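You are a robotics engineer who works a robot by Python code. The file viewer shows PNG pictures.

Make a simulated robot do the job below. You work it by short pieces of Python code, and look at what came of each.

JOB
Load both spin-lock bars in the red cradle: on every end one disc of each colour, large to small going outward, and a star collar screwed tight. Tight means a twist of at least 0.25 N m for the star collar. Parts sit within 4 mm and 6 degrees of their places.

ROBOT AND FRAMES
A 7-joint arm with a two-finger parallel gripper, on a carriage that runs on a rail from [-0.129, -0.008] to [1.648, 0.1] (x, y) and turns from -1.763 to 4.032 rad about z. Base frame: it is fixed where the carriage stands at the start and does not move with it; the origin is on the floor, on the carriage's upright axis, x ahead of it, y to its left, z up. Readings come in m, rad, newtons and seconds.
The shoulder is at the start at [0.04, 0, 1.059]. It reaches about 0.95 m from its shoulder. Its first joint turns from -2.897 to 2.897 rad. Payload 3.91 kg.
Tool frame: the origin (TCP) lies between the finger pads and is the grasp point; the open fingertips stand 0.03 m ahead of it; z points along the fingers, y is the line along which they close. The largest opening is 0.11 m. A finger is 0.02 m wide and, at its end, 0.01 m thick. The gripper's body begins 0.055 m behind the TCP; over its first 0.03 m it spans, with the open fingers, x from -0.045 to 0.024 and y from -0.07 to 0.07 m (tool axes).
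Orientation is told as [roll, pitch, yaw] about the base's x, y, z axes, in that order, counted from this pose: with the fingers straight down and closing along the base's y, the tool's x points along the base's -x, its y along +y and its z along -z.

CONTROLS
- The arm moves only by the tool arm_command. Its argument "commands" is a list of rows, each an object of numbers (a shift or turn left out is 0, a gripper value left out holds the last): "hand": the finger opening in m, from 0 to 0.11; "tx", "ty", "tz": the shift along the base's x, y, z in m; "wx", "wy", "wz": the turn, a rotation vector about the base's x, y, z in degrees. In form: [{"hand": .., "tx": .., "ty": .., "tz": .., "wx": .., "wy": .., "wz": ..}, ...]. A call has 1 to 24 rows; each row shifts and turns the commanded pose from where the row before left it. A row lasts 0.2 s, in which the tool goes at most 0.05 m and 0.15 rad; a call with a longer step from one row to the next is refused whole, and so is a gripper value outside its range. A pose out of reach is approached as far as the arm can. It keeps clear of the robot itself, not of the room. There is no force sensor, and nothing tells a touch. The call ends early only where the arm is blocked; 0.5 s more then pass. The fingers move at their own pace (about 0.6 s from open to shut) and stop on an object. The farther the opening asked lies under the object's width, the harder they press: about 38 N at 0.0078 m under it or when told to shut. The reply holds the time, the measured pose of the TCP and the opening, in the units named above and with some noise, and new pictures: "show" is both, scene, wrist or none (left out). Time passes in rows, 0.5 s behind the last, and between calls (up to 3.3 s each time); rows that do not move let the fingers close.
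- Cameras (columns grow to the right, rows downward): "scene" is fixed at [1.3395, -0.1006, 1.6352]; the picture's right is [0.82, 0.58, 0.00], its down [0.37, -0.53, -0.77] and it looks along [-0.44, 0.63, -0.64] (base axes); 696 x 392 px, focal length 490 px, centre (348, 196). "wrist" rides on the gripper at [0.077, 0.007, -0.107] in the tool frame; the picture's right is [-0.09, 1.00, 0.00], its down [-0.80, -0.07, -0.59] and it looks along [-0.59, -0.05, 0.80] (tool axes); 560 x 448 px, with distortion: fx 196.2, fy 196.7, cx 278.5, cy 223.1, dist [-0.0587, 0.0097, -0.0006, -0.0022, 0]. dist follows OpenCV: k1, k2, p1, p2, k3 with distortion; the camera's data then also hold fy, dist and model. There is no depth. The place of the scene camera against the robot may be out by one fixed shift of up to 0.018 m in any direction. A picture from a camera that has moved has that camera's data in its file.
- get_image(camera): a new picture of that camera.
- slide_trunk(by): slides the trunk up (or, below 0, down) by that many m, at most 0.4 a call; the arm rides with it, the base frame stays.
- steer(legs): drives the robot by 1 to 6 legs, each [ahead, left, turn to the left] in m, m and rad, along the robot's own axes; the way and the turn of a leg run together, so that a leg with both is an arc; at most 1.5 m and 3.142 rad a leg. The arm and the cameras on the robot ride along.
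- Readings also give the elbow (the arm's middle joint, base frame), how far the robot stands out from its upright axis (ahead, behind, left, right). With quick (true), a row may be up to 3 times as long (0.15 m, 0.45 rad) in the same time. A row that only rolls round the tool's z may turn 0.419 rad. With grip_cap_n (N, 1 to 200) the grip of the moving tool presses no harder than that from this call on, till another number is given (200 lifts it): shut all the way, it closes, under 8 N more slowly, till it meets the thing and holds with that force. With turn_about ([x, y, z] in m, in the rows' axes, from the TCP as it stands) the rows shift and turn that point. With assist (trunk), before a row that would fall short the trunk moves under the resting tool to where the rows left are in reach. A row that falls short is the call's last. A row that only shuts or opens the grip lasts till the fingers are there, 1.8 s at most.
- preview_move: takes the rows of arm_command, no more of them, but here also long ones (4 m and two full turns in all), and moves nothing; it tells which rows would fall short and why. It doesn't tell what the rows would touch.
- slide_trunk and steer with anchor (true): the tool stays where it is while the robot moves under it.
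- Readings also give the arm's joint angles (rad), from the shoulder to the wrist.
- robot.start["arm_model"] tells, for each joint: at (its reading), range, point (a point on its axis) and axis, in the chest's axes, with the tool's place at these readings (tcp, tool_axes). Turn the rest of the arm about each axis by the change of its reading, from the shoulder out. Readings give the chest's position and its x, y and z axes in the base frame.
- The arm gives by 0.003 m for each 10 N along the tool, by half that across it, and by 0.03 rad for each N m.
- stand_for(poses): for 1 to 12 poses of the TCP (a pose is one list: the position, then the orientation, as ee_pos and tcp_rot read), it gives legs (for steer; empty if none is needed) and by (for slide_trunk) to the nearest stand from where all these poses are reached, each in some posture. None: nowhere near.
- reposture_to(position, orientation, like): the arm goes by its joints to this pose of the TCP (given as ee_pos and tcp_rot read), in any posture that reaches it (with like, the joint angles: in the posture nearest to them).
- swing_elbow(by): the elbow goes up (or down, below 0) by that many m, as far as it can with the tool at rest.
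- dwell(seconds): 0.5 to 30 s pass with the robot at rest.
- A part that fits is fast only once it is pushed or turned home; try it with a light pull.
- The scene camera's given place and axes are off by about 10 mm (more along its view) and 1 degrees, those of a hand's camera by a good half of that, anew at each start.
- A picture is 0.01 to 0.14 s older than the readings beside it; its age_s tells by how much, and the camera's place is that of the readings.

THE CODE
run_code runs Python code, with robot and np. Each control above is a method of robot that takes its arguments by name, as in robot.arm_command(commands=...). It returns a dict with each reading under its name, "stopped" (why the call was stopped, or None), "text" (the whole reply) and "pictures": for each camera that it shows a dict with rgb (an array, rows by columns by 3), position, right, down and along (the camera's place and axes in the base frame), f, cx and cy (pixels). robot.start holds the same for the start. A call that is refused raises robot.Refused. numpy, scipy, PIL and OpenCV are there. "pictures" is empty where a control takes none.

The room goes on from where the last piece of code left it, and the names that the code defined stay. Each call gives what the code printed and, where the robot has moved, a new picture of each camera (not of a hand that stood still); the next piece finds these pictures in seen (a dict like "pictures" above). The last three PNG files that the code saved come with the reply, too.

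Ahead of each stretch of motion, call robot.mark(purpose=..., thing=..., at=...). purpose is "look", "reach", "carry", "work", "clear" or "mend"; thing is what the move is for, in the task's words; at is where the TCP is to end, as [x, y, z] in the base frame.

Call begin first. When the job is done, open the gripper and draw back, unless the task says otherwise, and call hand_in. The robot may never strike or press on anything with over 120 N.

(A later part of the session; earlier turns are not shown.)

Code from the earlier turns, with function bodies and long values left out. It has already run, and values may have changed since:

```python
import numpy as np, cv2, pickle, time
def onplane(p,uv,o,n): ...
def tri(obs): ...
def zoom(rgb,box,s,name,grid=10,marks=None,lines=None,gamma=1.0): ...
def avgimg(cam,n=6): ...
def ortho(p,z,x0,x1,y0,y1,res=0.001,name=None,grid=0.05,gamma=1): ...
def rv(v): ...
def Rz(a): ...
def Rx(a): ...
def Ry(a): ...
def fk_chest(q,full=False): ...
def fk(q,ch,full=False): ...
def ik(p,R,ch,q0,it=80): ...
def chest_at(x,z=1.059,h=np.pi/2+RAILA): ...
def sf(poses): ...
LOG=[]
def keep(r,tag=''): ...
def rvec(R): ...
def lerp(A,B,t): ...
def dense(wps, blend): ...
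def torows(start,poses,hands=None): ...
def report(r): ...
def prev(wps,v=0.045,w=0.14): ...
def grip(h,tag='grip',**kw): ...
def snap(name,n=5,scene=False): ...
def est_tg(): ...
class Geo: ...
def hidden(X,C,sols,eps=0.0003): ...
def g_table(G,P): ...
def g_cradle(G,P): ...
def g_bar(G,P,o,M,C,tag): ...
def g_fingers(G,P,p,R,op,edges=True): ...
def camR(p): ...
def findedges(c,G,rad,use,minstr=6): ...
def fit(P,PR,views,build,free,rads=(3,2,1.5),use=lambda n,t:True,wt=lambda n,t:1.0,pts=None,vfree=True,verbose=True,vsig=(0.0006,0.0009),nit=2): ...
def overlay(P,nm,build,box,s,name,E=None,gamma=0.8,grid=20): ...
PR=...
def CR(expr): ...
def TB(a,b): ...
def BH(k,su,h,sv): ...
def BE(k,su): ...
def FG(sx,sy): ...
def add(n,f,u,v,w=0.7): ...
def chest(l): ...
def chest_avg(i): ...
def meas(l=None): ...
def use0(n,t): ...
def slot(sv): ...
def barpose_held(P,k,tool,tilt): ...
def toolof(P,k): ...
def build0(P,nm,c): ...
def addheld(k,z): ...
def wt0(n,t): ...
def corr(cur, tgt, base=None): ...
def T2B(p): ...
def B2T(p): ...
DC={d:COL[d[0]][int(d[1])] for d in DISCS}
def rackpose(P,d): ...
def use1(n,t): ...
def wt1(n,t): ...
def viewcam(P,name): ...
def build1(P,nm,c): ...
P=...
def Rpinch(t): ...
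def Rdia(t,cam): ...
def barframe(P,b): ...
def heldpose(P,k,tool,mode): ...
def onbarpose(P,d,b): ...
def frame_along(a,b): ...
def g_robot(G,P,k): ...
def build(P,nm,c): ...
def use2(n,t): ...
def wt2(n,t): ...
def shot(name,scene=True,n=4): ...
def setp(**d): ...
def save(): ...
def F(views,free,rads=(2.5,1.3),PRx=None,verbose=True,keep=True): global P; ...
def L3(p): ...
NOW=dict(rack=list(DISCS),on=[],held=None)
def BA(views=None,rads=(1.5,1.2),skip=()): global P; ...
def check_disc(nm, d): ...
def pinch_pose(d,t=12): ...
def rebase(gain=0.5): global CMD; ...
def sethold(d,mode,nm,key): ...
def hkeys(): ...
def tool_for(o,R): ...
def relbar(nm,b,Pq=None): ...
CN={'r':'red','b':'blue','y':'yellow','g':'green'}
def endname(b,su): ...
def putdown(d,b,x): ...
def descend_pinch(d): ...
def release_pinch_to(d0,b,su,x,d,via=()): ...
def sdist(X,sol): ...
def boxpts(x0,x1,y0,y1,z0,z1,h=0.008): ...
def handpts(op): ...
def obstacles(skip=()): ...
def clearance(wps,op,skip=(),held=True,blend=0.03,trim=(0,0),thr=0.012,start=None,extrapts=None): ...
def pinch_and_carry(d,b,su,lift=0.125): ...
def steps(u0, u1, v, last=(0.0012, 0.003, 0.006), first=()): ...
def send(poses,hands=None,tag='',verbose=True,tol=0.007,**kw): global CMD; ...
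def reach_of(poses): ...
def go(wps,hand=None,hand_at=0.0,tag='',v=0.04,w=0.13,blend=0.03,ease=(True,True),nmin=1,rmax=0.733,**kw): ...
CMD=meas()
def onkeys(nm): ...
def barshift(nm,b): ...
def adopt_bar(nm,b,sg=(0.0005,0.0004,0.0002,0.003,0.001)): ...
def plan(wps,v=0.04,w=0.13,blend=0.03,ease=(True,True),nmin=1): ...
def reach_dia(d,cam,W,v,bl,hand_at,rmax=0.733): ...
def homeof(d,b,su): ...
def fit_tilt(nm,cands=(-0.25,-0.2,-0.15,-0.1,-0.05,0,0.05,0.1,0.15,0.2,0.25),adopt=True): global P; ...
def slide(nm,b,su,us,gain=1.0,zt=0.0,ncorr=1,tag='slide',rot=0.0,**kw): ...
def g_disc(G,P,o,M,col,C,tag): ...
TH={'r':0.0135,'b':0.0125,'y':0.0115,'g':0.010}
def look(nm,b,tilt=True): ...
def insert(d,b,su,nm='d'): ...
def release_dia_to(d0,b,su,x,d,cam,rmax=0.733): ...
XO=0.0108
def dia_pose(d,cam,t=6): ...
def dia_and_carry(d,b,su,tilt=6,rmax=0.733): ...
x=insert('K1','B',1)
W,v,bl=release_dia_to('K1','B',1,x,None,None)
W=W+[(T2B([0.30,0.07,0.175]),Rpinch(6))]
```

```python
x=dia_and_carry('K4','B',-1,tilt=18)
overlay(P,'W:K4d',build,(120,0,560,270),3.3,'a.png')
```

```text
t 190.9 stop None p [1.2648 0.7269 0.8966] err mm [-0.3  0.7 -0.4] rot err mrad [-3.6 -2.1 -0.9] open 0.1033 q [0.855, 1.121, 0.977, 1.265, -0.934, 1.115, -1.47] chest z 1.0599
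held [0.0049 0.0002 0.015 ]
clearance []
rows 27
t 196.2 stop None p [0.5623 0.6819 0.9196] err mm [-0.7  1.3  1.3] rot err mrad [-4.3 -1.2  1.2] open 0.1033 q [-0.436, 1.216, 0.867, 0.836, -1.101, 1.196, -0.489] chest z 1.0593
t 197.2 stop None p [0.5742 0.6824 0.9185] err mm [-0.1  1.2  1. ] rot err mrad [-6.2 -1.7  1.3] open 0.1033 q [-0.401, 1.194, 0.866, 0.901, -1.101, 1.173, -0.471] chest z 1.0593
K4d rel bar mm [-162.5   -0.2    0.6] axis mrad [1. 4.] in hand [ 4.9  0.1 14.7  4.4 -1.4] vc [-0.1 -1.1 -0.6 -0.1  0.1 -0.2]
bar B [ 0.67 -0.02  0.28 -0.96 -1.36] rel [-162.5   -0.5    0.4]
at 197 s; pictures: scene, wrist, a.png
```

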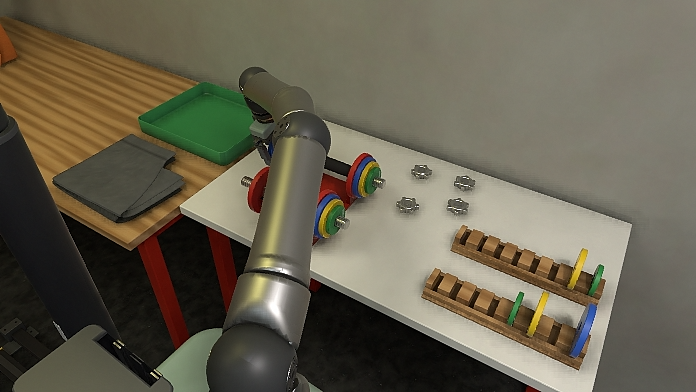

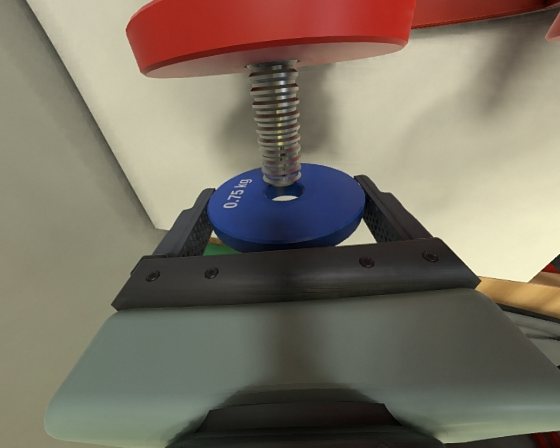

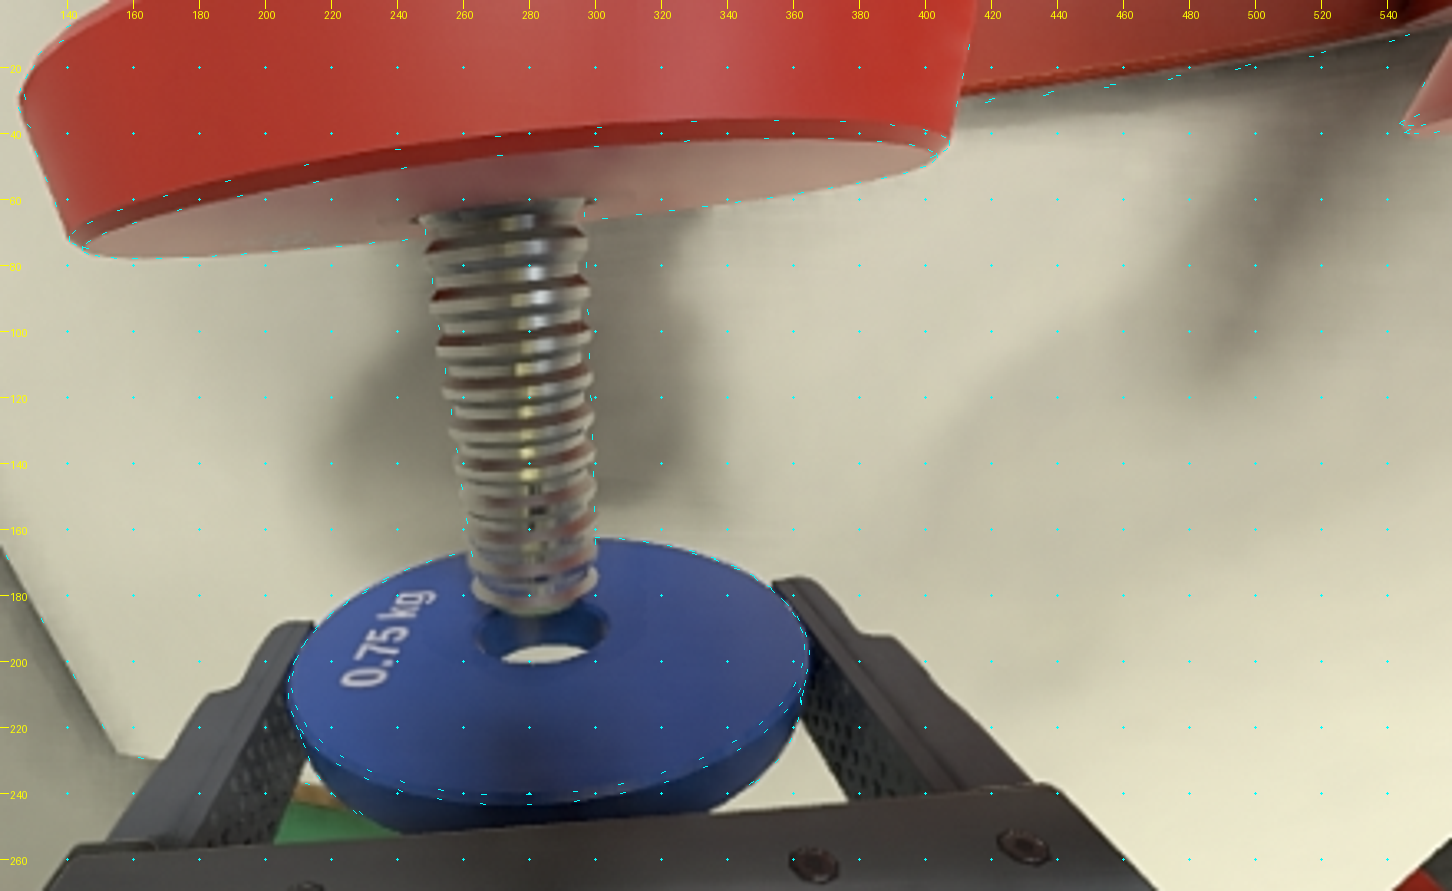

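```python
x=insert('K4','B',-1); assert x is not None
release_dia_to('K4','B',-1,x,'K6',1); x=dia_and_carry('K6','B',-1,tilt=18)
overlay(P,'W:K6d',build,(120,0,560,270),3.3,'a.png'); print(LOG[-1]['elbow'])
```

```text
t 198.4 stop None p [0.5888 0.6825 0.9178] err mm [0.7 0.1 0.5] rot err mrad [-3.8 -1.6  2.3] open 0.1033 q [-0.363, 1.166, 0.862, 0.97, -1.1, 1.147, -0.457] chest z 1.0593
K4f rel bar mm [-148.    -0.4    0.1] axis mrad [3. 5.] in hand [ 4.8  0.1 14.8  5.  -1.5] vc [-0.1 -0.2 -0.  -0.2  0.1 -0.1]
t 200.3 stop None p [0.6417 0.6872 0.9173] err mm [-1.5  1.3 -0. ] rot err mrad [-4.6 -0.2  1.4] open 0.1033 q [-0.222, 1.094, 0.878, 1.169, -1.115, 1.075, -0.426] chest z 1.0597
K4h rel bar mm [-94.7   0.1  -0.7] axis mrad [2. 4.] in hand [ 4.8  0.1 14.8  5.  -1.5] vc [ 0.1 -1.1 -0.3  0.   0.   0. ]
K4h bar [ 0.63 -0.03  0.53 -2.2  -1.03] rel [-94.7   0.   -0.8] {'K2': array([80.7,  0. , -1. ,  0. ,  0. ]), 'K5': array([-81.2,   0.1,  -0.9,   2.5,   1.5]), 'K0': array([93.7,  0. , -1. ,  0. ,  0. ]), 'K3': array([106.9,   0. ,  -1. ,   0. ,   0. ]), 'K1': array([117.,   0.,  -1.,   0.,   0.])}
t 201.3 stop None p [0.6417 0.6869 0.917 ] err mm [-1.5  0.9 -0.3] rot err mrad [-5.  -3.3 -7.9] open 0.1099 q [-0.225, 1.096, 0.876, 1.166, -1.115, 1.079, -0.419] chest z 1.0597
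clearance []
t 206.2 stop None p [1.3415 0.7289 0.93  ] err mm [-3.   1.6  1.6] rot err mrad [-2.  -3.7 -4.6] open 0.103 q [0.897, 1.155, 1.011, 1.066, -0.918, 1.236, -1.651] chest z 1.0593
check K6a K6 shift [-0.2 -0.2  1.   0.6] edges found 0.93 of 113 view corr [-0.1 -0.7 -0.4  0.4  0.1 -0.5]
true err [-3.1  0.9  1.3]
t 207.4 stop None p [1.3424 0.7313 0.8877] err mm [-1.8 -0.2 -0.8] rot err mrad [-2.5 -4.  -5. ] open 0.103 q [0.885, 1.208, 0.972, 1.07, -0.935, 1.173, -1.646] chest z 1.0593
check K6b K6 shift [-0.2 -0.2 -1.7 -3.7] edges found 0.97 of 103 view corr [ 0.1 -0.5 -1.1  1.  -0.5 -0.4]
disc in tool [ 0.0067 -0.0008  0.0132]
t 208.1 stop None p [1.3441 0.7318 0.887 ] err mm [-1.4 -0.4 -1.6] rot err mrad [-3.7 -2.1  2.6] open 0.0894 q [0.883, 1.213, 0.974, 1.059, -0.934, 1.178, -1.66] chest z 1.0593
held [ 0.0056 -0.0001  0.0134]
clearance []
rows 28
t 213.9 stop None p [0.558  0.6797 0.9224] err mm [-0.7 -1.5  1.1] rot err mrad [-4.5  3.6  3.1] open 0.0894 q [-0.442, 1.218, 0.88, 0.827, -1.108, 1.201, -0.487] chest z 1.0581
t 215.2 stop None p [0.5746 0.6823 0.917 ] err mm [0.5 0.1 0.7] rot err mrad [-0.3 -3.1  2.6] open 0.0894 q [-0.4, 1.194, 0.867, 0.909, -1.112, 1.168, -0.463] chest z 1.0581
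K6d rel bar mm [-161.4   -0.7   -0.2] axis mrad [  6. -16.] in hand [  5.6   0.1  13.7 -17.8   1.7] vc [-0.1 -0.8 -0.6 -0.2  0.2 -0.1]
bar B [ 0.65  0.25  0.43 -2.19 -0.99] rel [-161.4   -0.8   -0.6]
[0.8785, 0.424, 1.1763]
at 215 s; pictures: scene, wrist, a.png
```

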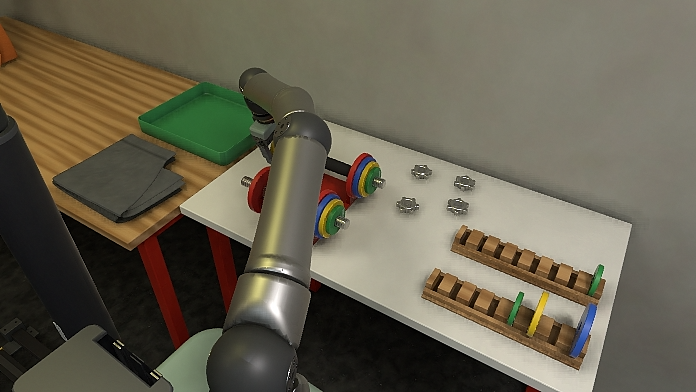

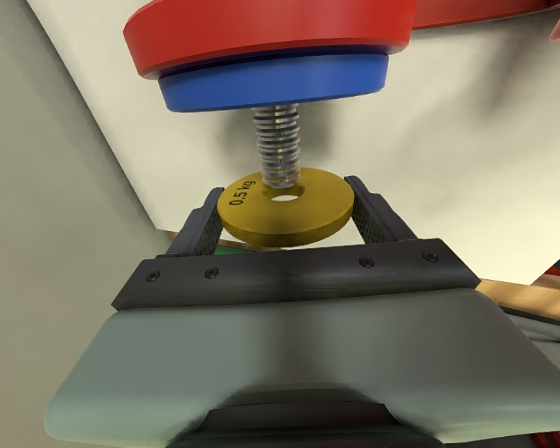

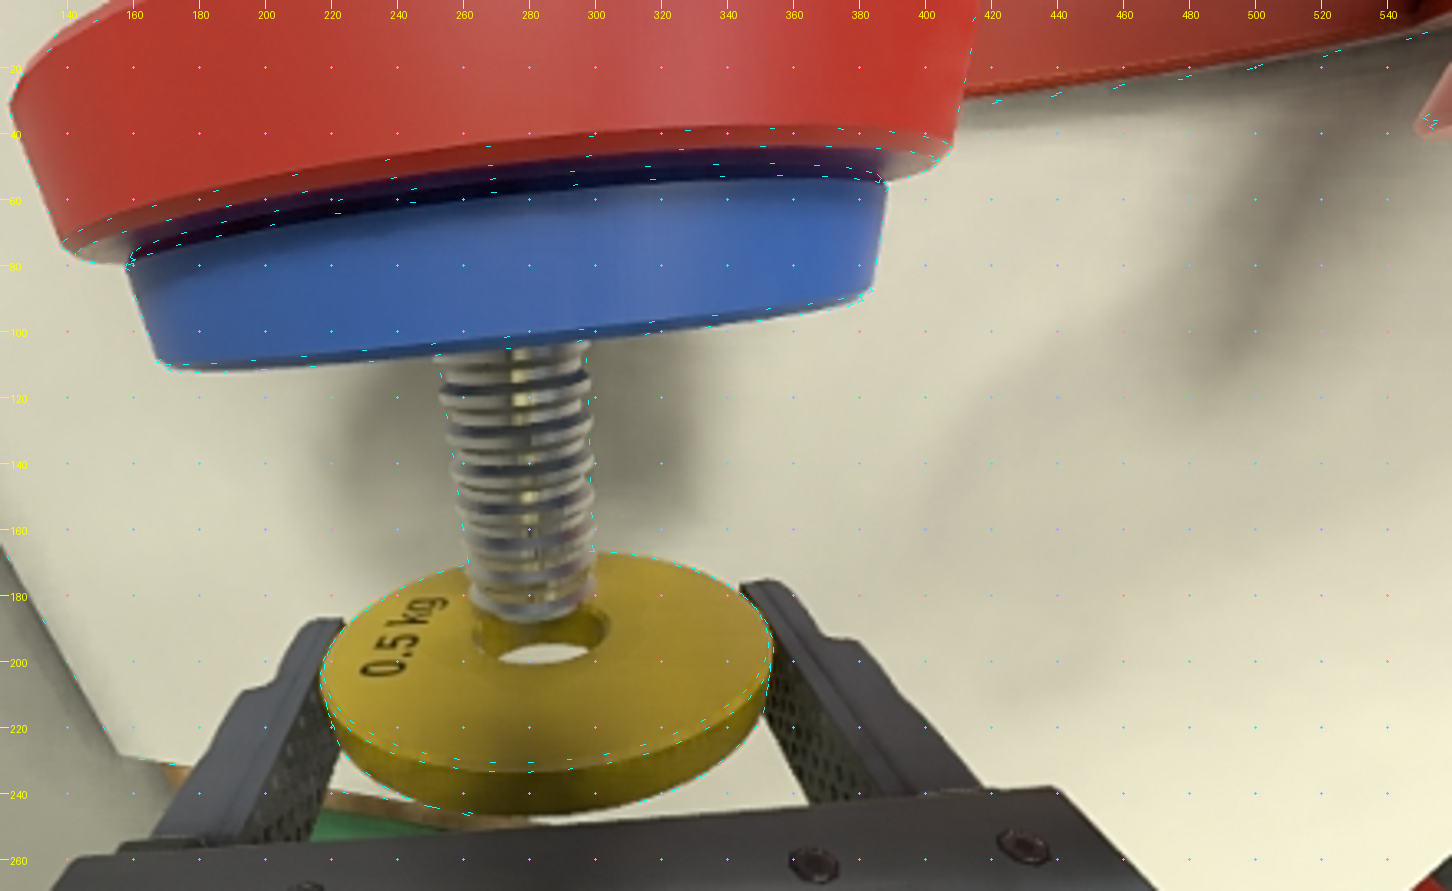

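```python
def adopt_bar(nm,b,sg=(0.0005,0.0004,0.0002,0.003,0.001)):
    PR2=dict(PR); ks=['s'+b+k for k in 'uvzap']
    for k,s_ in zip(ks,sg): PR2[k]=(0 if k[-1] in 'zp' else P[k],s_)
    F(['W:'+nm],ks+hkeys()+onkeys(nm),PRx=PR2,verbose=False); x=relbar(nm,b)[0]; print('bar',b,np.round([P[k]*1e3 for k in ks],2),'rel',np.round(x*1e3,1)); return x
_h=homeof
def homeof(d,b,su): return 0.0735+sum(TH[c] for c in 'rbyg'[:'rbyg'.index(DC[d])])+TH[DC[d]]/2
adopt_bar('K6d','B'); x=insert('K6','B',-1); assert x is not None
release_dia_to('K6','B',-1,x,'K7',1); x=dia_and_carry('K7','B',-1,tilt=18)
overlay(P,'W:K7d',build,(120,0,560,270),3.3,'a.png'); print(LOG[-1]['elbow'])
```

```text
bar B [ 0.64  0.41  0.17 -2.78  0.4 ] rel [-161.4   -0.9   -0.7]
t 216.5 stop None p [0.5877 0.6832 0.9159] err mm [ 0.5 -0.3 -0.8] rot err mrad [ 0.9 -2.2  2.7] open 0.0894 q [-0.363, 1.169, 0.866, 0.972, -1.112, 1.145, -0.45] chest z 1.0581
K6f rel bar mm [-147.6   -0.5   -0.5] axis mrad [  8. -16.] in hand [  5.6   0.   13.7 -19.4   2. ] vc [ 0.5 -0.1  0.4 -0.4 -0.  -0. ]
t 218.6 stop None p [0.6291 0.6855 0.9166] err mm [-1.3 -0.8 -0.3] rot err mrad [ 0.7 -4.2  2.2] open 0.0894 q [-0.26, 1.103, 0.857, 1.131, -1.103, 1.082, -0.429] chest z 1.0581
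K6h rel bar mm [-106.8   -0.6   -0.2] axis mrad [  8. -14.] in hand [  5.6   0.   13.7 -19.4   2. ] vc [-0.1 -0.1 -0.2 -0.3 -0.   0.2]
K6h bar [ 0.26  0.14  0.15 -1.36  3.73] rel [-106.5   -0.4   -0.6] {'K2': array([80.7,  0. , -1. ,  0. ,  0. ]), 'K5': array([-81. ,  -0. ,  -1.1,  -4. ,  -0.7]), 'K0': array([93.7,  0. , -1. ,  0. ,  0. ]), 'K3': array([106.9,   0. ,  -1. ,   0. ,   0. ]), 'K1': array([117.,   0.,  -1.,   0.,   0.]), 'K4': array([-94.6,  -0.1,  -0.9,  14.9,   7.2])}
t 219.6 stop None p [0.631  0.6863 0.9179] err mm [ 0.5 -0.   1. ] rot err mrad [ 0.4 -3.3  1.9] open 0.1032 q [-0.258, 1.101, 0.857, 1.133, -1.101, 1.08, -0.429] chest z 1.0582
clearance []
t 224.9 stop None p [1.3835 0.7265 0.9155] err mm [ 0.  -2.8 -1.4] rot err mrad [-0.3 -0.3  0.6] open 0.083 q [0.908, 1.211, 0.998, 0.958, -0.916, 1.255, -1.758] chest z 1.0603
check K7a K7 shift [ 0.2 -0.2 -2.7  1.4] edges found 0.86 of 115 view corr [-0.2 -0.8 -0.2  0.8 -0.1  0.1]
true err [-0.2 -3.5 -1.6]
t 226.1 stop None p [1.383  0.7332 0.8772] err mm [-0.3 -0.3  0.1] rot err mrad [-1.  -0.9  0.8] open 0.083 q [0.883, 1.267, 0.965, 0.934, -0.929, 1.208, -1.759] chest z 1.0603
check K7b K7 shift [-0.  -0.2  1.  -8.6] edges found 0.88 of 109 view corr [-0.7 -0.7 -0.3 -0.1  0.1 -0.3]
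disc in tool [ 0.0068 -0.0009  0.0148]
t 227.1 stop None p [1.3837 0.7337 0.8784] err mm [-0.3 -0.5  1.3] rot err mrad [-1.2 -0.7  0.9] open 0.0692 q [0.878, 1.269, 0.965, 0.923, -0.927, 1.213, -1.765] chest z 1.0603
held [0.0058 0.0001 0.016 ]
clearance []
rows 28
t 232.4 stop None p [0.5592 0.6824 0.9255] err mm [0.  1.2 1.3] rot err mrad [ 0.9  2.3 -4.3] open 0.0692 q [-0.45, 1.213, 0.855, 0.815, -1.089, 1.199, -0.489] chest z 1.0607
t 233.6 stop None p [0.5743 0.6814 0.9192] err mm [-0.4 -0.8  0.3] rot err mrad [ 0.7  3.2 -4.1] open 0.0692 q [-0.403, 1.185, 0.848, 0.913, -1.091, 1.157, -0.457] chest z 1.0607
K7d rel bar mm [-161.7   -0.8    0. ] axis mrad [ -4. -13.] in hand [ 5.7  0.1 16.2 -9.8  2.4] vc [-0.2 -0.  -0.1 -0.2  0.1 -0. ]
bar B [ 0.68  0.11  0.14 -1.46  0.28] rel [-161.7   -0.6    0. ]
[0.8752, 0.4258, 1.1798]
at 234 s; pictures: scene, wrist, a.png
```

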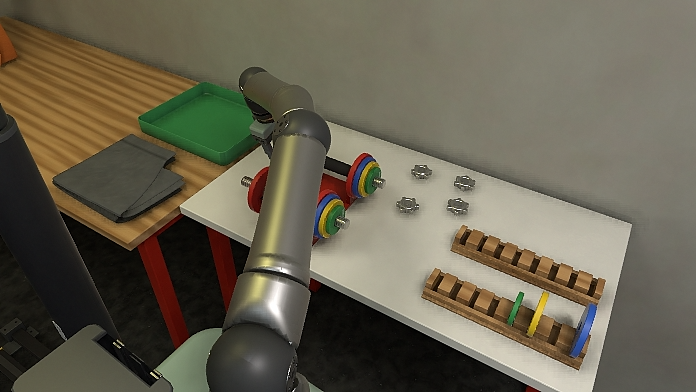

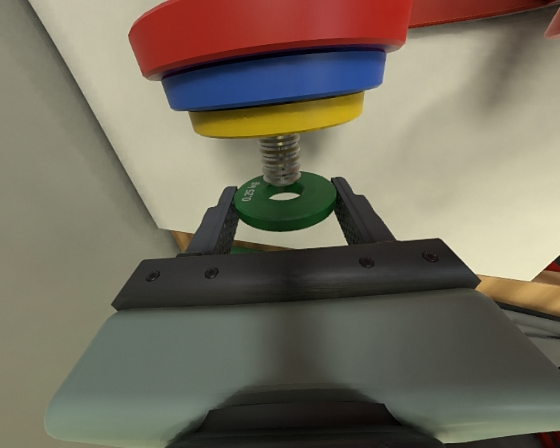

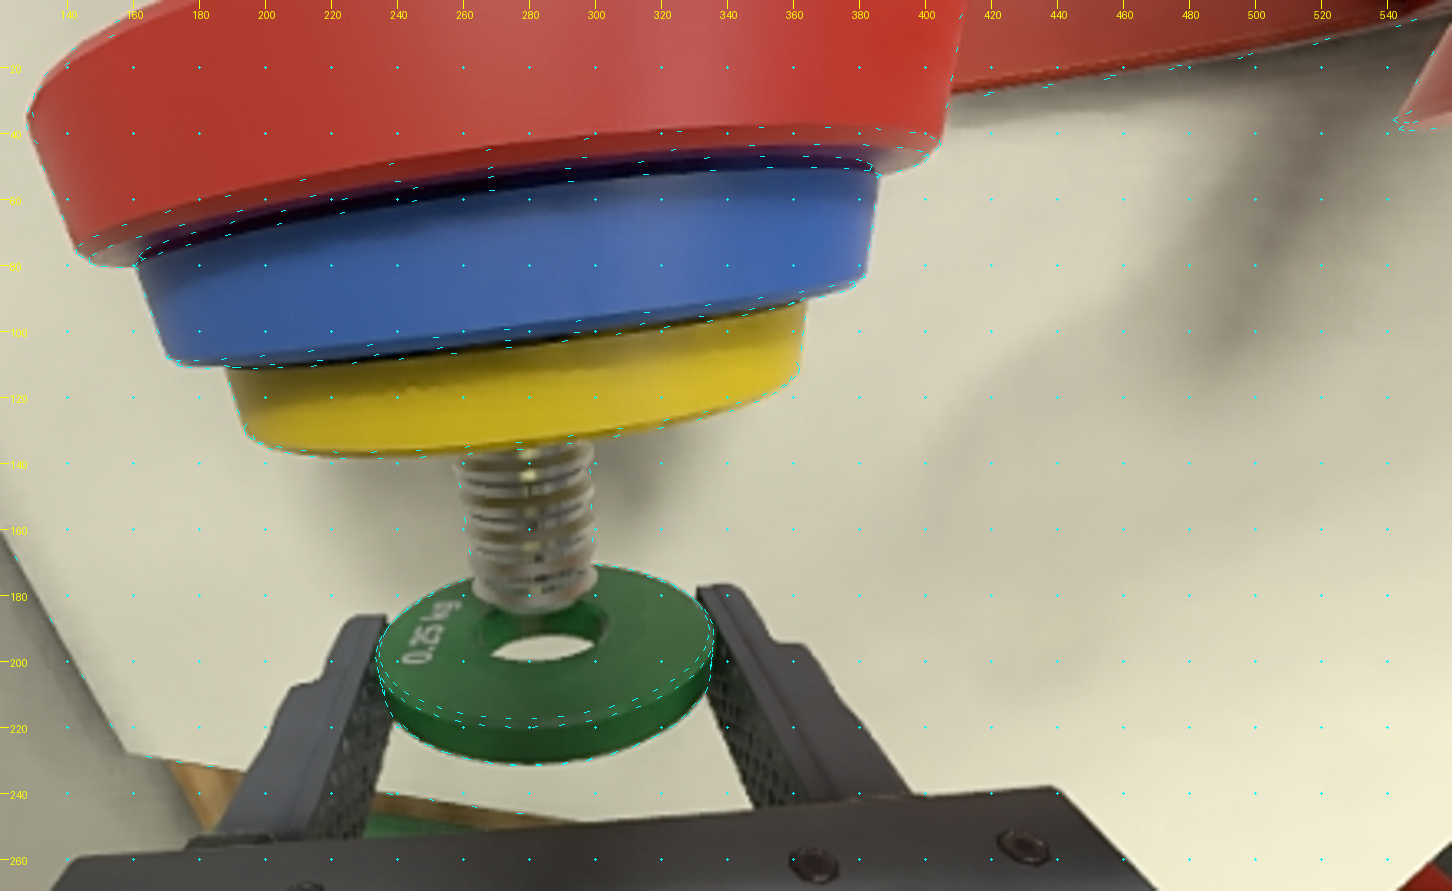

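```python
x=insert('K7','B',-1); assert x is not None
release_dia_to('K7','B',-1,x,'F7',1); x=dia_and_carry('F7','F',-1,tilt=6)
overlay(P,'W:F7d',build,(0,0,460,270),3.2,'a.png'); print(LOG[-1]['elbow'])
```

```text
t 235.1 stop None p [0.5899 0.6822 0.919 ] err mm [ 1.1 -1.2  0.1] rot err mrad [ 0.6  2.1 -3.6] open 0.0692 q [-0.354, 1.164, 0.874, 0.983, -1.115, 1.145, -0.438] chest z 1.0589
K7f rel bar mm [-145.8   -0.8    0. ] axis mrad [ -4. -14.] in hand [  5.8   0.1  16.1 -11.7   2.1] vc [ 0.1 -0.3  0.  -0.   0.1 -0.2]
t 236.8 stop None p [0.6186 0.6855 0.9197] err mm [-0.9 -0.1  0.9] rot err mrad [ 0.4  3.6 -1.4] open 0.0692 q [-0.279, 1.117, 0.869, 1.096, -1.108, 1.098, -0.426] chest z 1.0588
K7h rel bar mm [-117.4    0.5    0.2] axis mrad [ -2. -15.] in hand [  5.8   0.1  16.1 -11.7   2.1] vc [-0.3 -0.7 -0.5  0.   0.1  0. ]
K7h bar [ 0.27  0.08  0.26 -2.48  1.86] rel [-117.     0.4    0.1] {'K2': array([80.7,  0. , -1. ,  0. ,  0. ]), 'K5': array([-80.8,   0. ,  -1. ,  -0.1,   0.3]), 'K0': array([93.7,  0. , -1. ,  0. ,  0. ]), 'K3': array([106.9,   0. ,  -1. ,   0. ,   0. ]), 'K1': array([117.,   0.,  -1.,   0.,   0.]), 'K4': array([-93.8,   0. ,  -0.8,  -0.8,  -1.4]), 'K6': array([-105.9,    0.1,   -1. ,   -7. ,    6.4])}
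t 237.4 stop None p [0.6192 0.6853 0.9195] err mm [-0.3 -0.3  0.6] rot err mrad [1.4 6.4 0.4] open 0.0829 q [-0.276, 1.117, 0.871, 1.1, -1.108, 1.094, -0.428] chest z 1.0589
clearance [(8.7, 'finger', 'F7', 4.0)]
t 242.7 stop None p [1.3944 0.5709 0.9377] err mm [-0.2  0.9  1. ] rot err mrad [1.9 1.8 0.9] open 0.1101 q [1.36, 0.981, 1.117, 1.595, -0.927, 1.077, -1.663] chest z 1.0586
check F7a F7 shift [ 0.5  0.2 -6.1 -4.9] edges found 0.89 of 113 view corr [-0.  -0.2 -0.6  0.1  0.3  0.2]
true err [-0.3  0.7  0.4]
t 243.9 stop None p [1.3953 0.5736 0.8959] err mm [ 1.  -0.6 -1. ] rot err mrad [3.9 0.8 1.6] open 0.1101 q [1.328, 1.03, 1.056, 1.604, -0.97, 1.009, -1.641] chest z 1.0586
check F7b F7 shift [-0.   0.1 -7.5 -6.3] edges found 0.90 of 87 view corr [-0.6 -0.4 -0.6 -0.1  0.2  0.3]
disc in tool [ 0.0042 -0.0011  0.0135]
t 244.9 stop None p [1.3953 0.5749 0.896 ] err mm [ 1.  -0.1 -1. ] rot err mrad [ 1.1 -0.3  1.7] open 0.103 q [1.325, 1.03, 1.054, 1.6, -0.969, 1.012, -1.642] chest z 1.0586
held [0.0043 0.0001 0.0136]
clearance []
rows 31
t 250.2 stop None p [0.5765 0.5158 1.0004] err mm [ 0.4  1.  -0.8] rot err mrad [ 0.7 -1.1  0.1] open 0.103 q [-0.328, 0.901, 0.983, 1.339, -0.853, 1.258, -0.264] chest z 1.059
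t 252.1 stop None p [0.586  0.5168 0.9162] err mm [ 1.2  1.5 -0.9] rot err mrad [0.9 0.  0. ] open 0.103 q [-0.332, 0.97, 0.894, 1.44, -0.913, 1.091, -0.206] chest z 1.0591
F7d rel bar mm [-161.7    0.6   -1.7] axis mrad [-2.  1.] in hand [ 4.1  0.1 13.7  1.   1.2] vc [-0.5 -0.7 -0.7 -0.1  0.2  0.2]
bar F [ 0.25  0.59  0.09 -0.19  0.19] rel [-161.6    0.5   -1.8]
[0.9127, 0.4046, 1.2545]
at 252 s; pictures: scene, wrist, a.png
```

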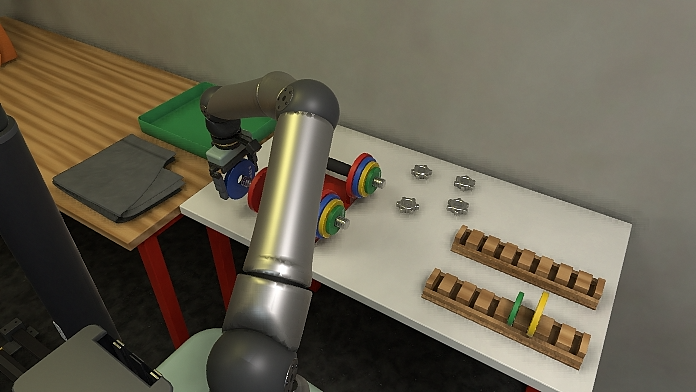

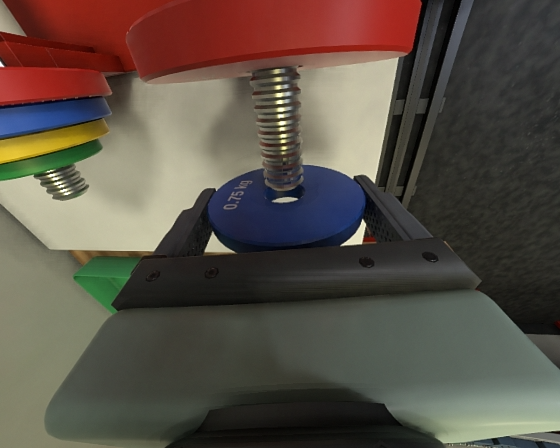

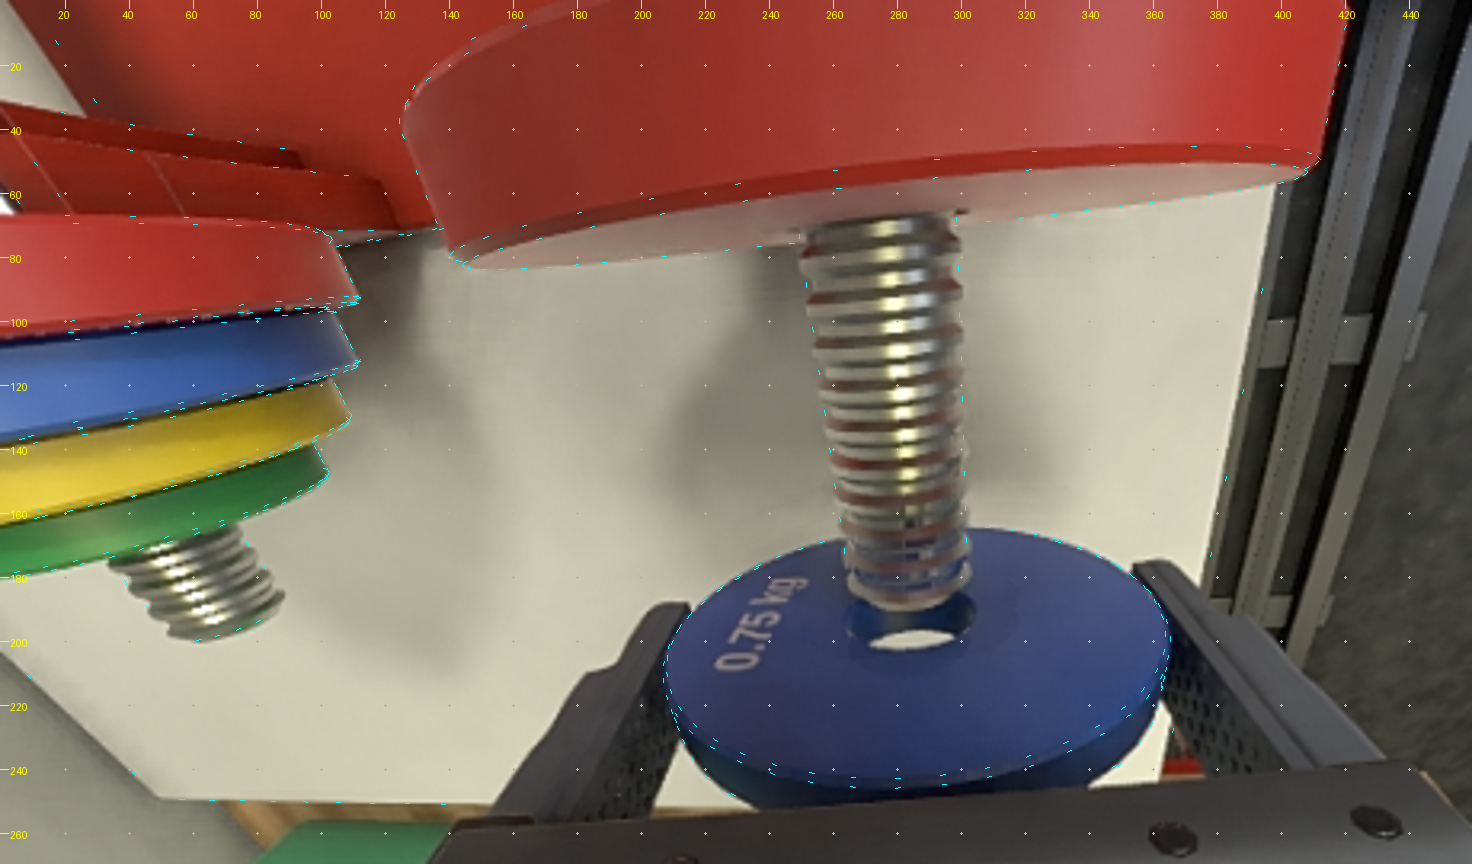

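```python
x=insert('F7','F',-1); assert x is not None
release_dia_to('F7','F',-1,x,'F5',1); x=dia_and_carry('F5','F',-1,tilt=6)
overlay(P,'W:F5d',build,(0,0,460,270),3.2,'a.png'); print(LOG[-1]['elbow'])
```

```text
t 253.1 stop None p [0.5907 0.5164 0.9174] err mm [ 1.6  1.2 -0.9] rot err mrad [ 0.8 -0.1 -0.6] open 0.103 q [-0.319, 0.962, 0.895, 1.457, -0.911, 1.086, -0.208] chest z 1.0591
F7e1 rel bar mm [-156.4    0.4   -0.9] axis mrad [-1.  1.] in hand [ 4.1  0.1 13.8  1.3  1.1] vc [ 0.   0.  -1.  -0.2  0.2  0.2]
t 254.1 stop None p [0.5983 0.5154 0.9171] err mm [ 1.4 -0.1 -1.7] rot err mrad [-0.2 -0.5  0.2] open 0.103 q [-0.291, 0.962, 0.923, 1.484, -0.93, 1.089, -0.195] chest z 1.0588
F7f rel bar mm [-149.4   -0.6   -0.2] axis mrad [-0.  1.] in hand [ 4.1  0.1 13.8  1.   1.1] vc [-0.4  0.5 -0.1  0.1  0.2  0.3]
t 256.0 stop None p [0.6524 0.5196 0.9191] err mm [-1.5  0.4  0.2] rot err mrad [0.8 0.5 2.6] open 0.1029 q [-0.164, 0.883, 0.93, 1.642, -0.92, 1.014, -0.216] chest z 1.0589
F7h rel bar mm [-94.7  -0.6   1.9] axis mrad [2. 1.] in hand [ 4.1  0.1 13.8  1.   1.1] vc [ 0.  -0.4  0.  -0.1 -0.2  0.1]
F7h bar [0.71 0.3  0.51 0.04 0.09] rel [-95.1  -0.4   1.6] {'F1': array([81.,  0., -1.,  0.,  0.]), 'F6': array([-81.8,  -0. ,  -1. ,   0.1,  -4.5]), 'F3': array([93.6,  0. , -1. ,  0. ,  0. ]), 'F0': array([106.2,   0. ,  -1. ,   0. ,   0. ]), 'F2': array([116.6,   0. ,  -1. ,   0. ,   0. ])}
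t 256.6 stop None p [0.6532 0.5202 0.9202] err mm [-0.6  1.   1.2] rot err mrad [2.7 2.1 3. ] open 0.1101 q [-0.162, 0.881, 0.93, 1.644, -0.92, 1.011, -0.216] chest z 1.0591
clearance []
t 261.6 stop None p [1.3137 0.565  0.9291] err mm [-1.  -0.2  0.8] rot err mrad [-0.2 -0.5  3.3] open 0.1028 q [1.314, 0.883, 1.101, 1.798, -0.916, 0.962, -1.487] chest z 1.059
check F5a F5 shift [-0.3  0.4 13.2  8.5] edges found 0.87 of 112 view corr [ 0.5  0.1  0.2  0.1 -0.1 -0.5]
true err [-0.6 -0.2  0.9]
t 262.9 stop None p [1.3145 0.5721 0.8889] err mm [0.1 2.8 0.4] rot err mrad [ 0.7  1.3 -5.4] open 0.1028 q [1.26, 0.939, 1.025, 1.791, -0.972, 0.899, -1.447] chest z 1.059
check F5b F5 shift [-0.3  0.3 11.6  8.3] edges found 0.97 of 99 view corr [ 0.1 -0.6 -0.5 -0.2 -0.2 -0.3]
disc in tool [0.0047 0.0021 0.0147]
t 263.7 stop None p [1.3147 0.5698 0.8879] err mm [ 0.1  2.  -0.5] rot err mrad [ 1.  -2.3 -5.7] open 0.089 q [1.262, 0.934, 1.023, 1.799, -0.974, 0.892, -1.443] chest z 1.059
held [0.0042 0.     0.0149]
clearance []
rows 28
t 268.9 stop None p [0.5691 0.5161 0.9246] err mm [-0.8  1.5  1. ] rot err mrad [ 0.7 -0.5 -5.1] open 0.089 q [-0.367, 0.986, 0.902, 1.377, -0.908, 1.134, -0.208] chest z 1.0586
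t 269.9 stop None p [0.5857 0.5163 0.9189] err mm [0.3 0.8 0.6] rot err mrad [ 0.2  1.6 -5.7] open 0.089 q [-0.33, 0.967, 0.899, 1.438, -0.909, 1.098, -0.202] chest z 1.0586
F5d rel bar mm [-161.5    0.7   -0.1] axis mrad [-0.  8.] in hand [ 4.  -0.  14.9  8.9 -7. ] vc [ 0.1 -0.  -0.6  0.   0.1  0. ]
bar F [0.27 0.57 0.1  0.14 0.21] rel [-161.6    0.7   -0.1]
[0.9122, 0.3998, 1.2539]
at 270 s; pictures: scene, wrist, a.png
```

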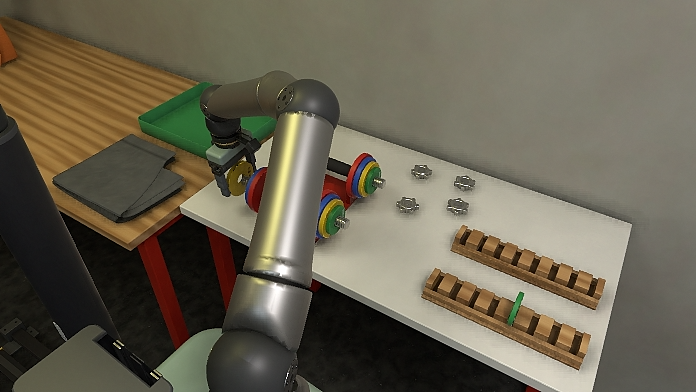

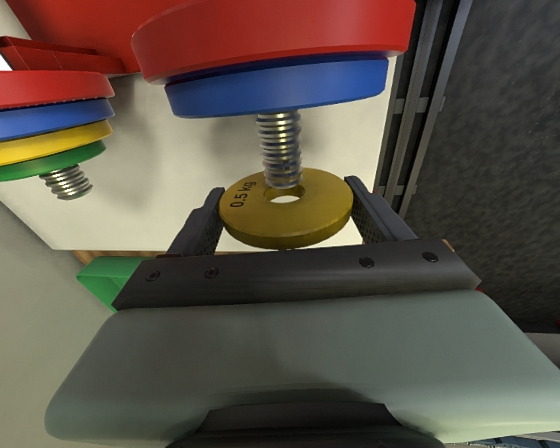

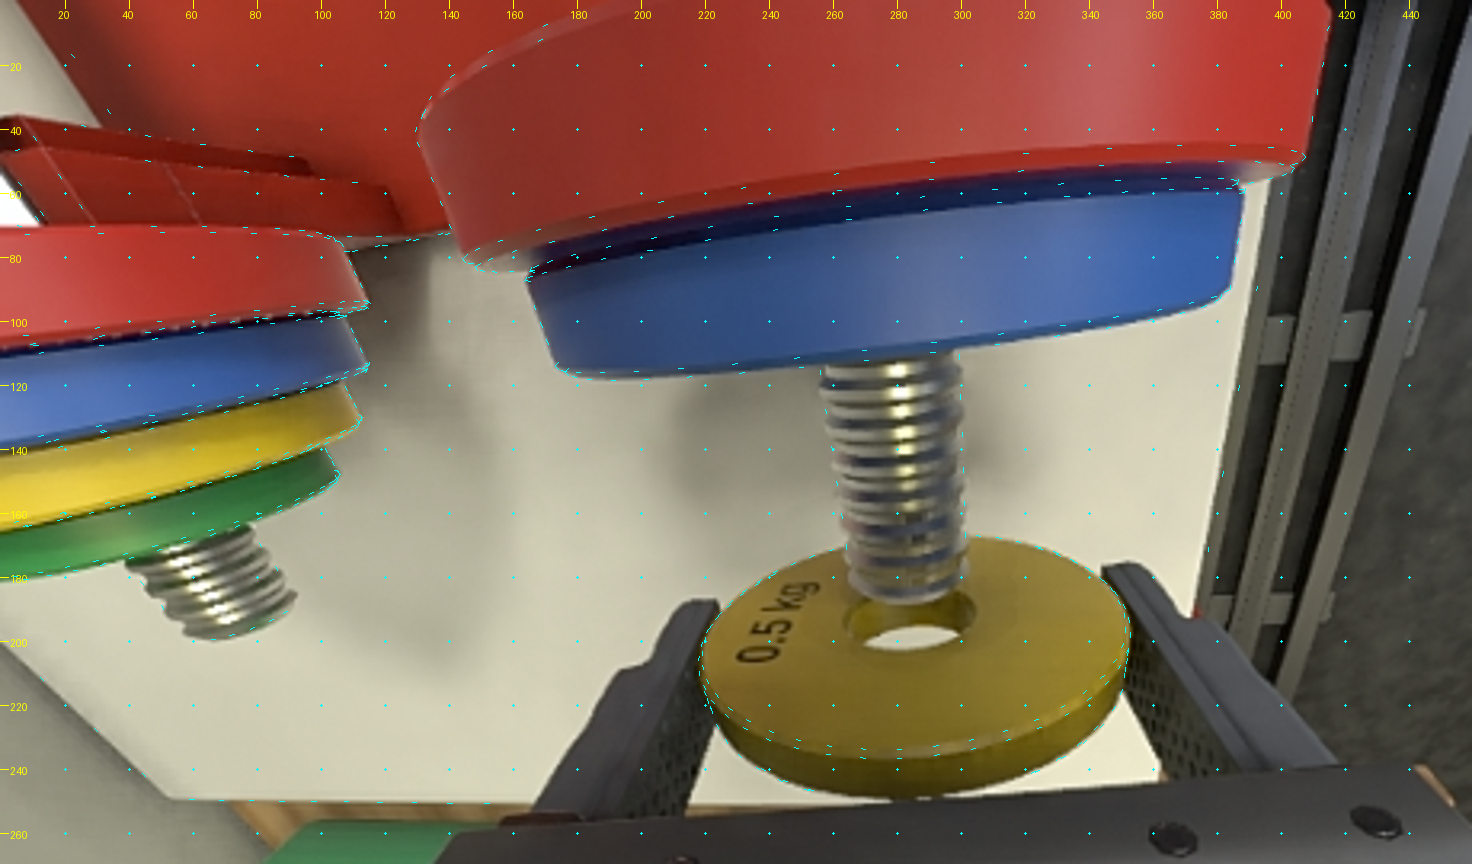

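```python
def homeof(d,b,su): return 0.0725+sum(TH[c] for c in 'rbyg'[:'rbyg'.index(DC[d])])+TH[DC[d]]/2
x=insert('F5','F',-1); assert x is not None
release_dia_to('F5','F',-1,x,'F4',1); x=dia_and_carry('F4','F',-1,tilt=6)
overlay(P,'W:F4d',build,(0,0,460,270),3.2,'a.png'); print(LOG[-1]['elbow'])
```

```text
t 271.2 stop None p [0.5993 0.5172 0.9183] err mm [ 0.7  1.4 -0.1] rot err mrad [-1.2  1.4 -5.8] open 0.089 q [-0.3, 0.949, 0.899, 1.482, -0.908, 1.077, -0.204] chest z 1.0586
F5f rel bar mm [-148.1    0.8   -1. ] axis mrad [-0.  7.] in hand [ 4.  -0.  14.9  8.1 -7.2] vc [-0.1 -0.2 -0.9 -0.   0.3 -0. ]
t 272.8 stop None p [0.6406 0.5188 0.9194] err mm [-2.8  0.5  0.5] rot err mrad [ 1.   4.2 -1.5] open 0.089 q [-0.19, 0.899, 0.927, 1.613, -0.922, 1.023, -0.206] chest z 1.0612
F5h rel bar mm [-107.1    0.1    0.4] axis mrad [4. 5.] in hand [ 4.  -0.  14.9  8.1 -7.2] vc [-0.4  0.1 -0.6 -0.1 -0.1 -0.2]
F5h bar [0.55 0.38 0.34 1.12 2.95] rel [-107.3    0.2    0. ] {'F1': array([81.,  0., -1.,  0.,  0.]), 'F6': array([-80.9,  -0.1,  -1. ,  -0.9,  -3.2]), 'F3': array([93.6,  0. , -1. ,  0. ,  0. ]), 'F0': array([106.2,   0. ,  -1. ,   0. ,   0. ]), 'F2': array([116.6,   0. ,  -1. ,   0. ,   0. ]), 'F7': array([-94.1,  -0.1,  -1. ,   7.4,  -1.8])}
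t 273.4 stop None p [0.6413 0.5197 0.9203] err mm [-2.2  1.4  1.5] rot err mrad [ 2.7 10.8  0.8] open 0.1027 q [-0.185, 0.895, 0.929, 1.618, -0.922, 1.016, -0.208] chest z 1.0612
clearance []
t 278.1 stop None p [1.2747 0.5636 0.9171] err mm [0.8 0.8 0.2] rot err mrad [-4.1  1.3 -1.7] open 0.0833 q [1.251, 0.843, 1.059, 1.874, -0.911, 0.894, -1.396] chest z 1.0591
check F4a F4 shift [ 0.2 -0.6 -4.5  5.8] edges found 0.86 of 112 view corr [-0.3  0.5 -0.1  0.2  0.   0.1]
true err [0.5 1.3 0.1]
t 279.4 stop None p [1.2734 0.5687 0.877 ] err mm [-0.2  1.6 -0. ] rot err mrad [-3.6  0.8 -4. ] open 0.0833 q [1.203, 0.904, 0.993, 1.876, -0.986, 0.834, -1.344] chest z 1.0587
check F4b F4 shift [ 0.3  0.5 -4.1  1.5] edges found 0.89 of 107 view corr [-0.3 -0.5 -0.2  0.1  0.   0.1]
disc in tool [0.0062 0.001  0.0147]
t 280.4 stop None p [1.2731 0.5677 0.8767] err mm [-0.5  1.5 -0.3] rot err mrad [ 3.1 -3.7 -2.8] open 0.0695 q [1.204, 0.899, 0.99, 1.885, -0.993, 0.822, -1.337] chest z 1.0587
held [0.006  0.0001 0.0147]
clearance []
rows 26
t 285.6 stop None p [0.5795 0.5173 0.9189] err mm [1.  2.3 0.8] rot err mrad [ 0.5  2.1 -3.7] open 0.0695 q [-0.342, 0.979, 0.901, 1.415, -0.915, 1.108, -0.204] chest z 1.0596
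t 286.2 stop None p [0.5847 0.5165 0.9189] err mm [0.4 1.1 0.7] rot err mrad [ 0.3  2.3 -2.7] open 0.0695 q [-0.33, 0.97, 0.901, 1.436, -0.913, 1.098, -0.204] chest z 1.0596
F4d rel bar mm [-160.2    0.9   -0.2] axis mrad [  0. -32.] in hand [  6.   -0.   15.  -29.7  -0.4] vc [ 0.4 -0.2 -0.7  0.1  0.1 -0.1]
bar F [0.35 0.63 0.11 0.4  0.16] rel [-160.2    0.9   -0.2]
[0.9108, 0.401, 1.2536]
at 286 s; pictures: scene, wrist, a.png
```

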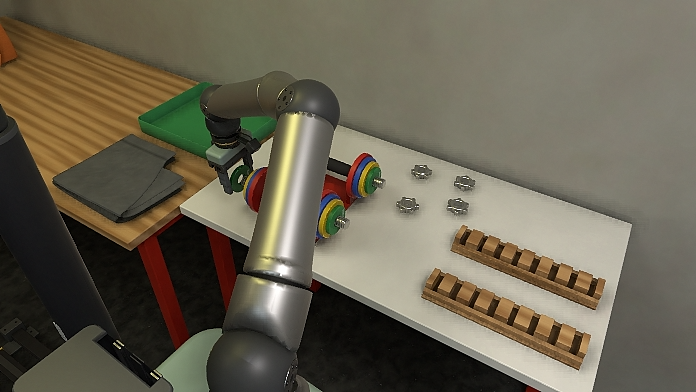

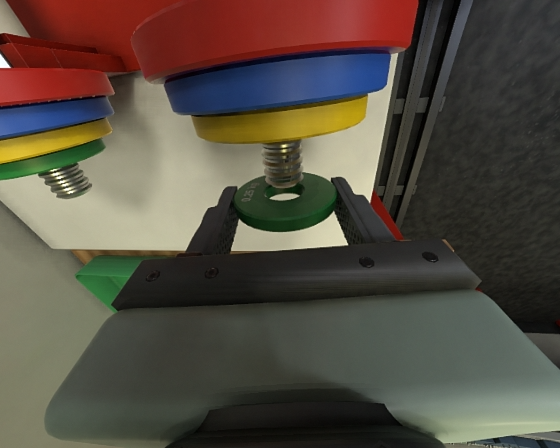

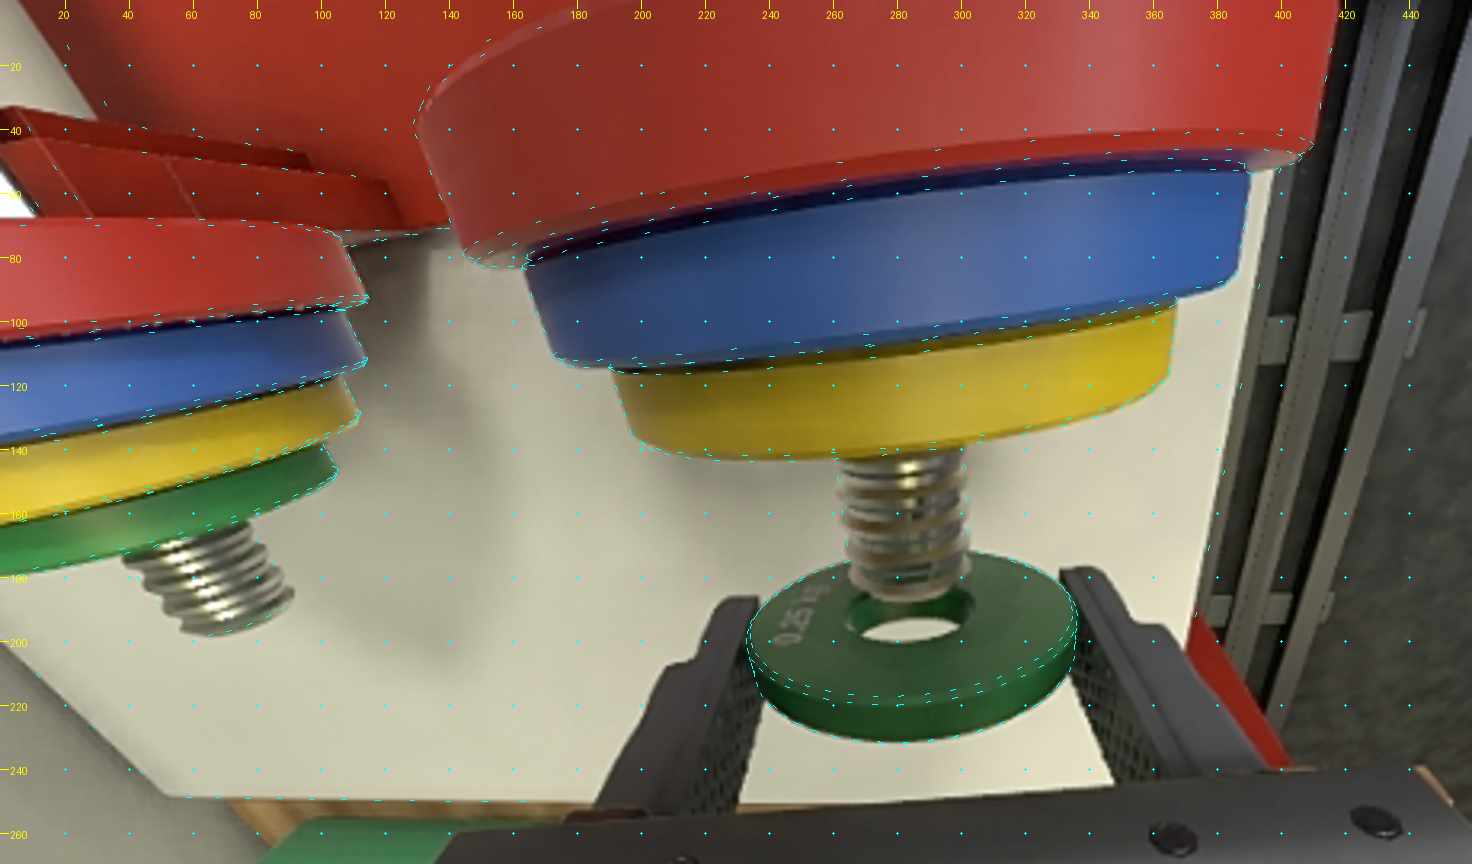

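```python
x=insert('F4','F',-1)
print(x)
assert x is not None
```

```text
t 287.0 stop None p [0.5877 0.5155 0.9186] err mm [-0.4  0.5  0.5] rot err mrad [ 0.4  2.8 -2.8] open 0.0695 q [-0.34, 0.969, 0.892, 1.431, -0.911, 1.124, -0.206] chest z 1.0596
F4e1 rel bar mm [-157.    -0.3    0.1] axis mrad [-0. -4.] in hand [  6.1   0.   14.9 -29.9  -0.4] vc [ 0.3 -0.1 -0.4  0.   0.2 -0.1]
t 288.1 stop None p [0.5988 0.5171 0.9195] err mm [1.2 1.3 1.4] rot err mrad [ 0.4  3.2 -3.3] open 0.0695 q [-0.316, 0.953, 0.894, 1.463, -0.909, 1.11, -0.208] chest z 1.0596
F4f rel bar mm [-146.     0.7    0.3] axis mrad [-0. -4.] in hand [  6.    0.   15.  -29.8  -0.5] vc [ 0.1 -0.1 -0.9 -0.3  0.3  0.3]
t 289.5 stop None p [0.6286 0.5185 0.9182] err mm [-0.9  1.1  0.3] rot err mrad [ 0.2  5.9 -0.6] open 0.0695 q [-0.244, 0.908, 0.895, 1.562, -0.904, 1.058, -0.215] chest z 1.0591
F4h rel bar mm [-116.7   -0.3   -0.6] axis mrad [ 2. -7.] in hand [  6.    0.   15.  -29.8  -0.5] vc [-0.3 -0.7 -0.5 -0.   0.   0. ]
F4h bar [0.57 0.44 0.43 1.02 1.42] rel [-116.9   -0.2   -0.9] {'F1': array([81.,  0., -1.,  0.,  0.]), 'F6': array([-81.2,  -0.1,  -0.9,   2.8,   1.3]), 'F3': array([93.6,  0. , -1. ,  0. ,  0. ]), 'F0': array([106.2,   0. ,  -1. ,   0. ,   0. ]), 'F2': array([116.6,   0. ,  -1. ,   0. ,   0. ]), 'F7': array([-94.3,   0.1,  -0.9,   7.9,   1. ]), 'F5': array([-105.6,    0. ,   -1.1,   -8. ,    0.2])}
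[-0.1167 -0.0003 -0.0006]
at 290 s; pictures: scene, wrist
```

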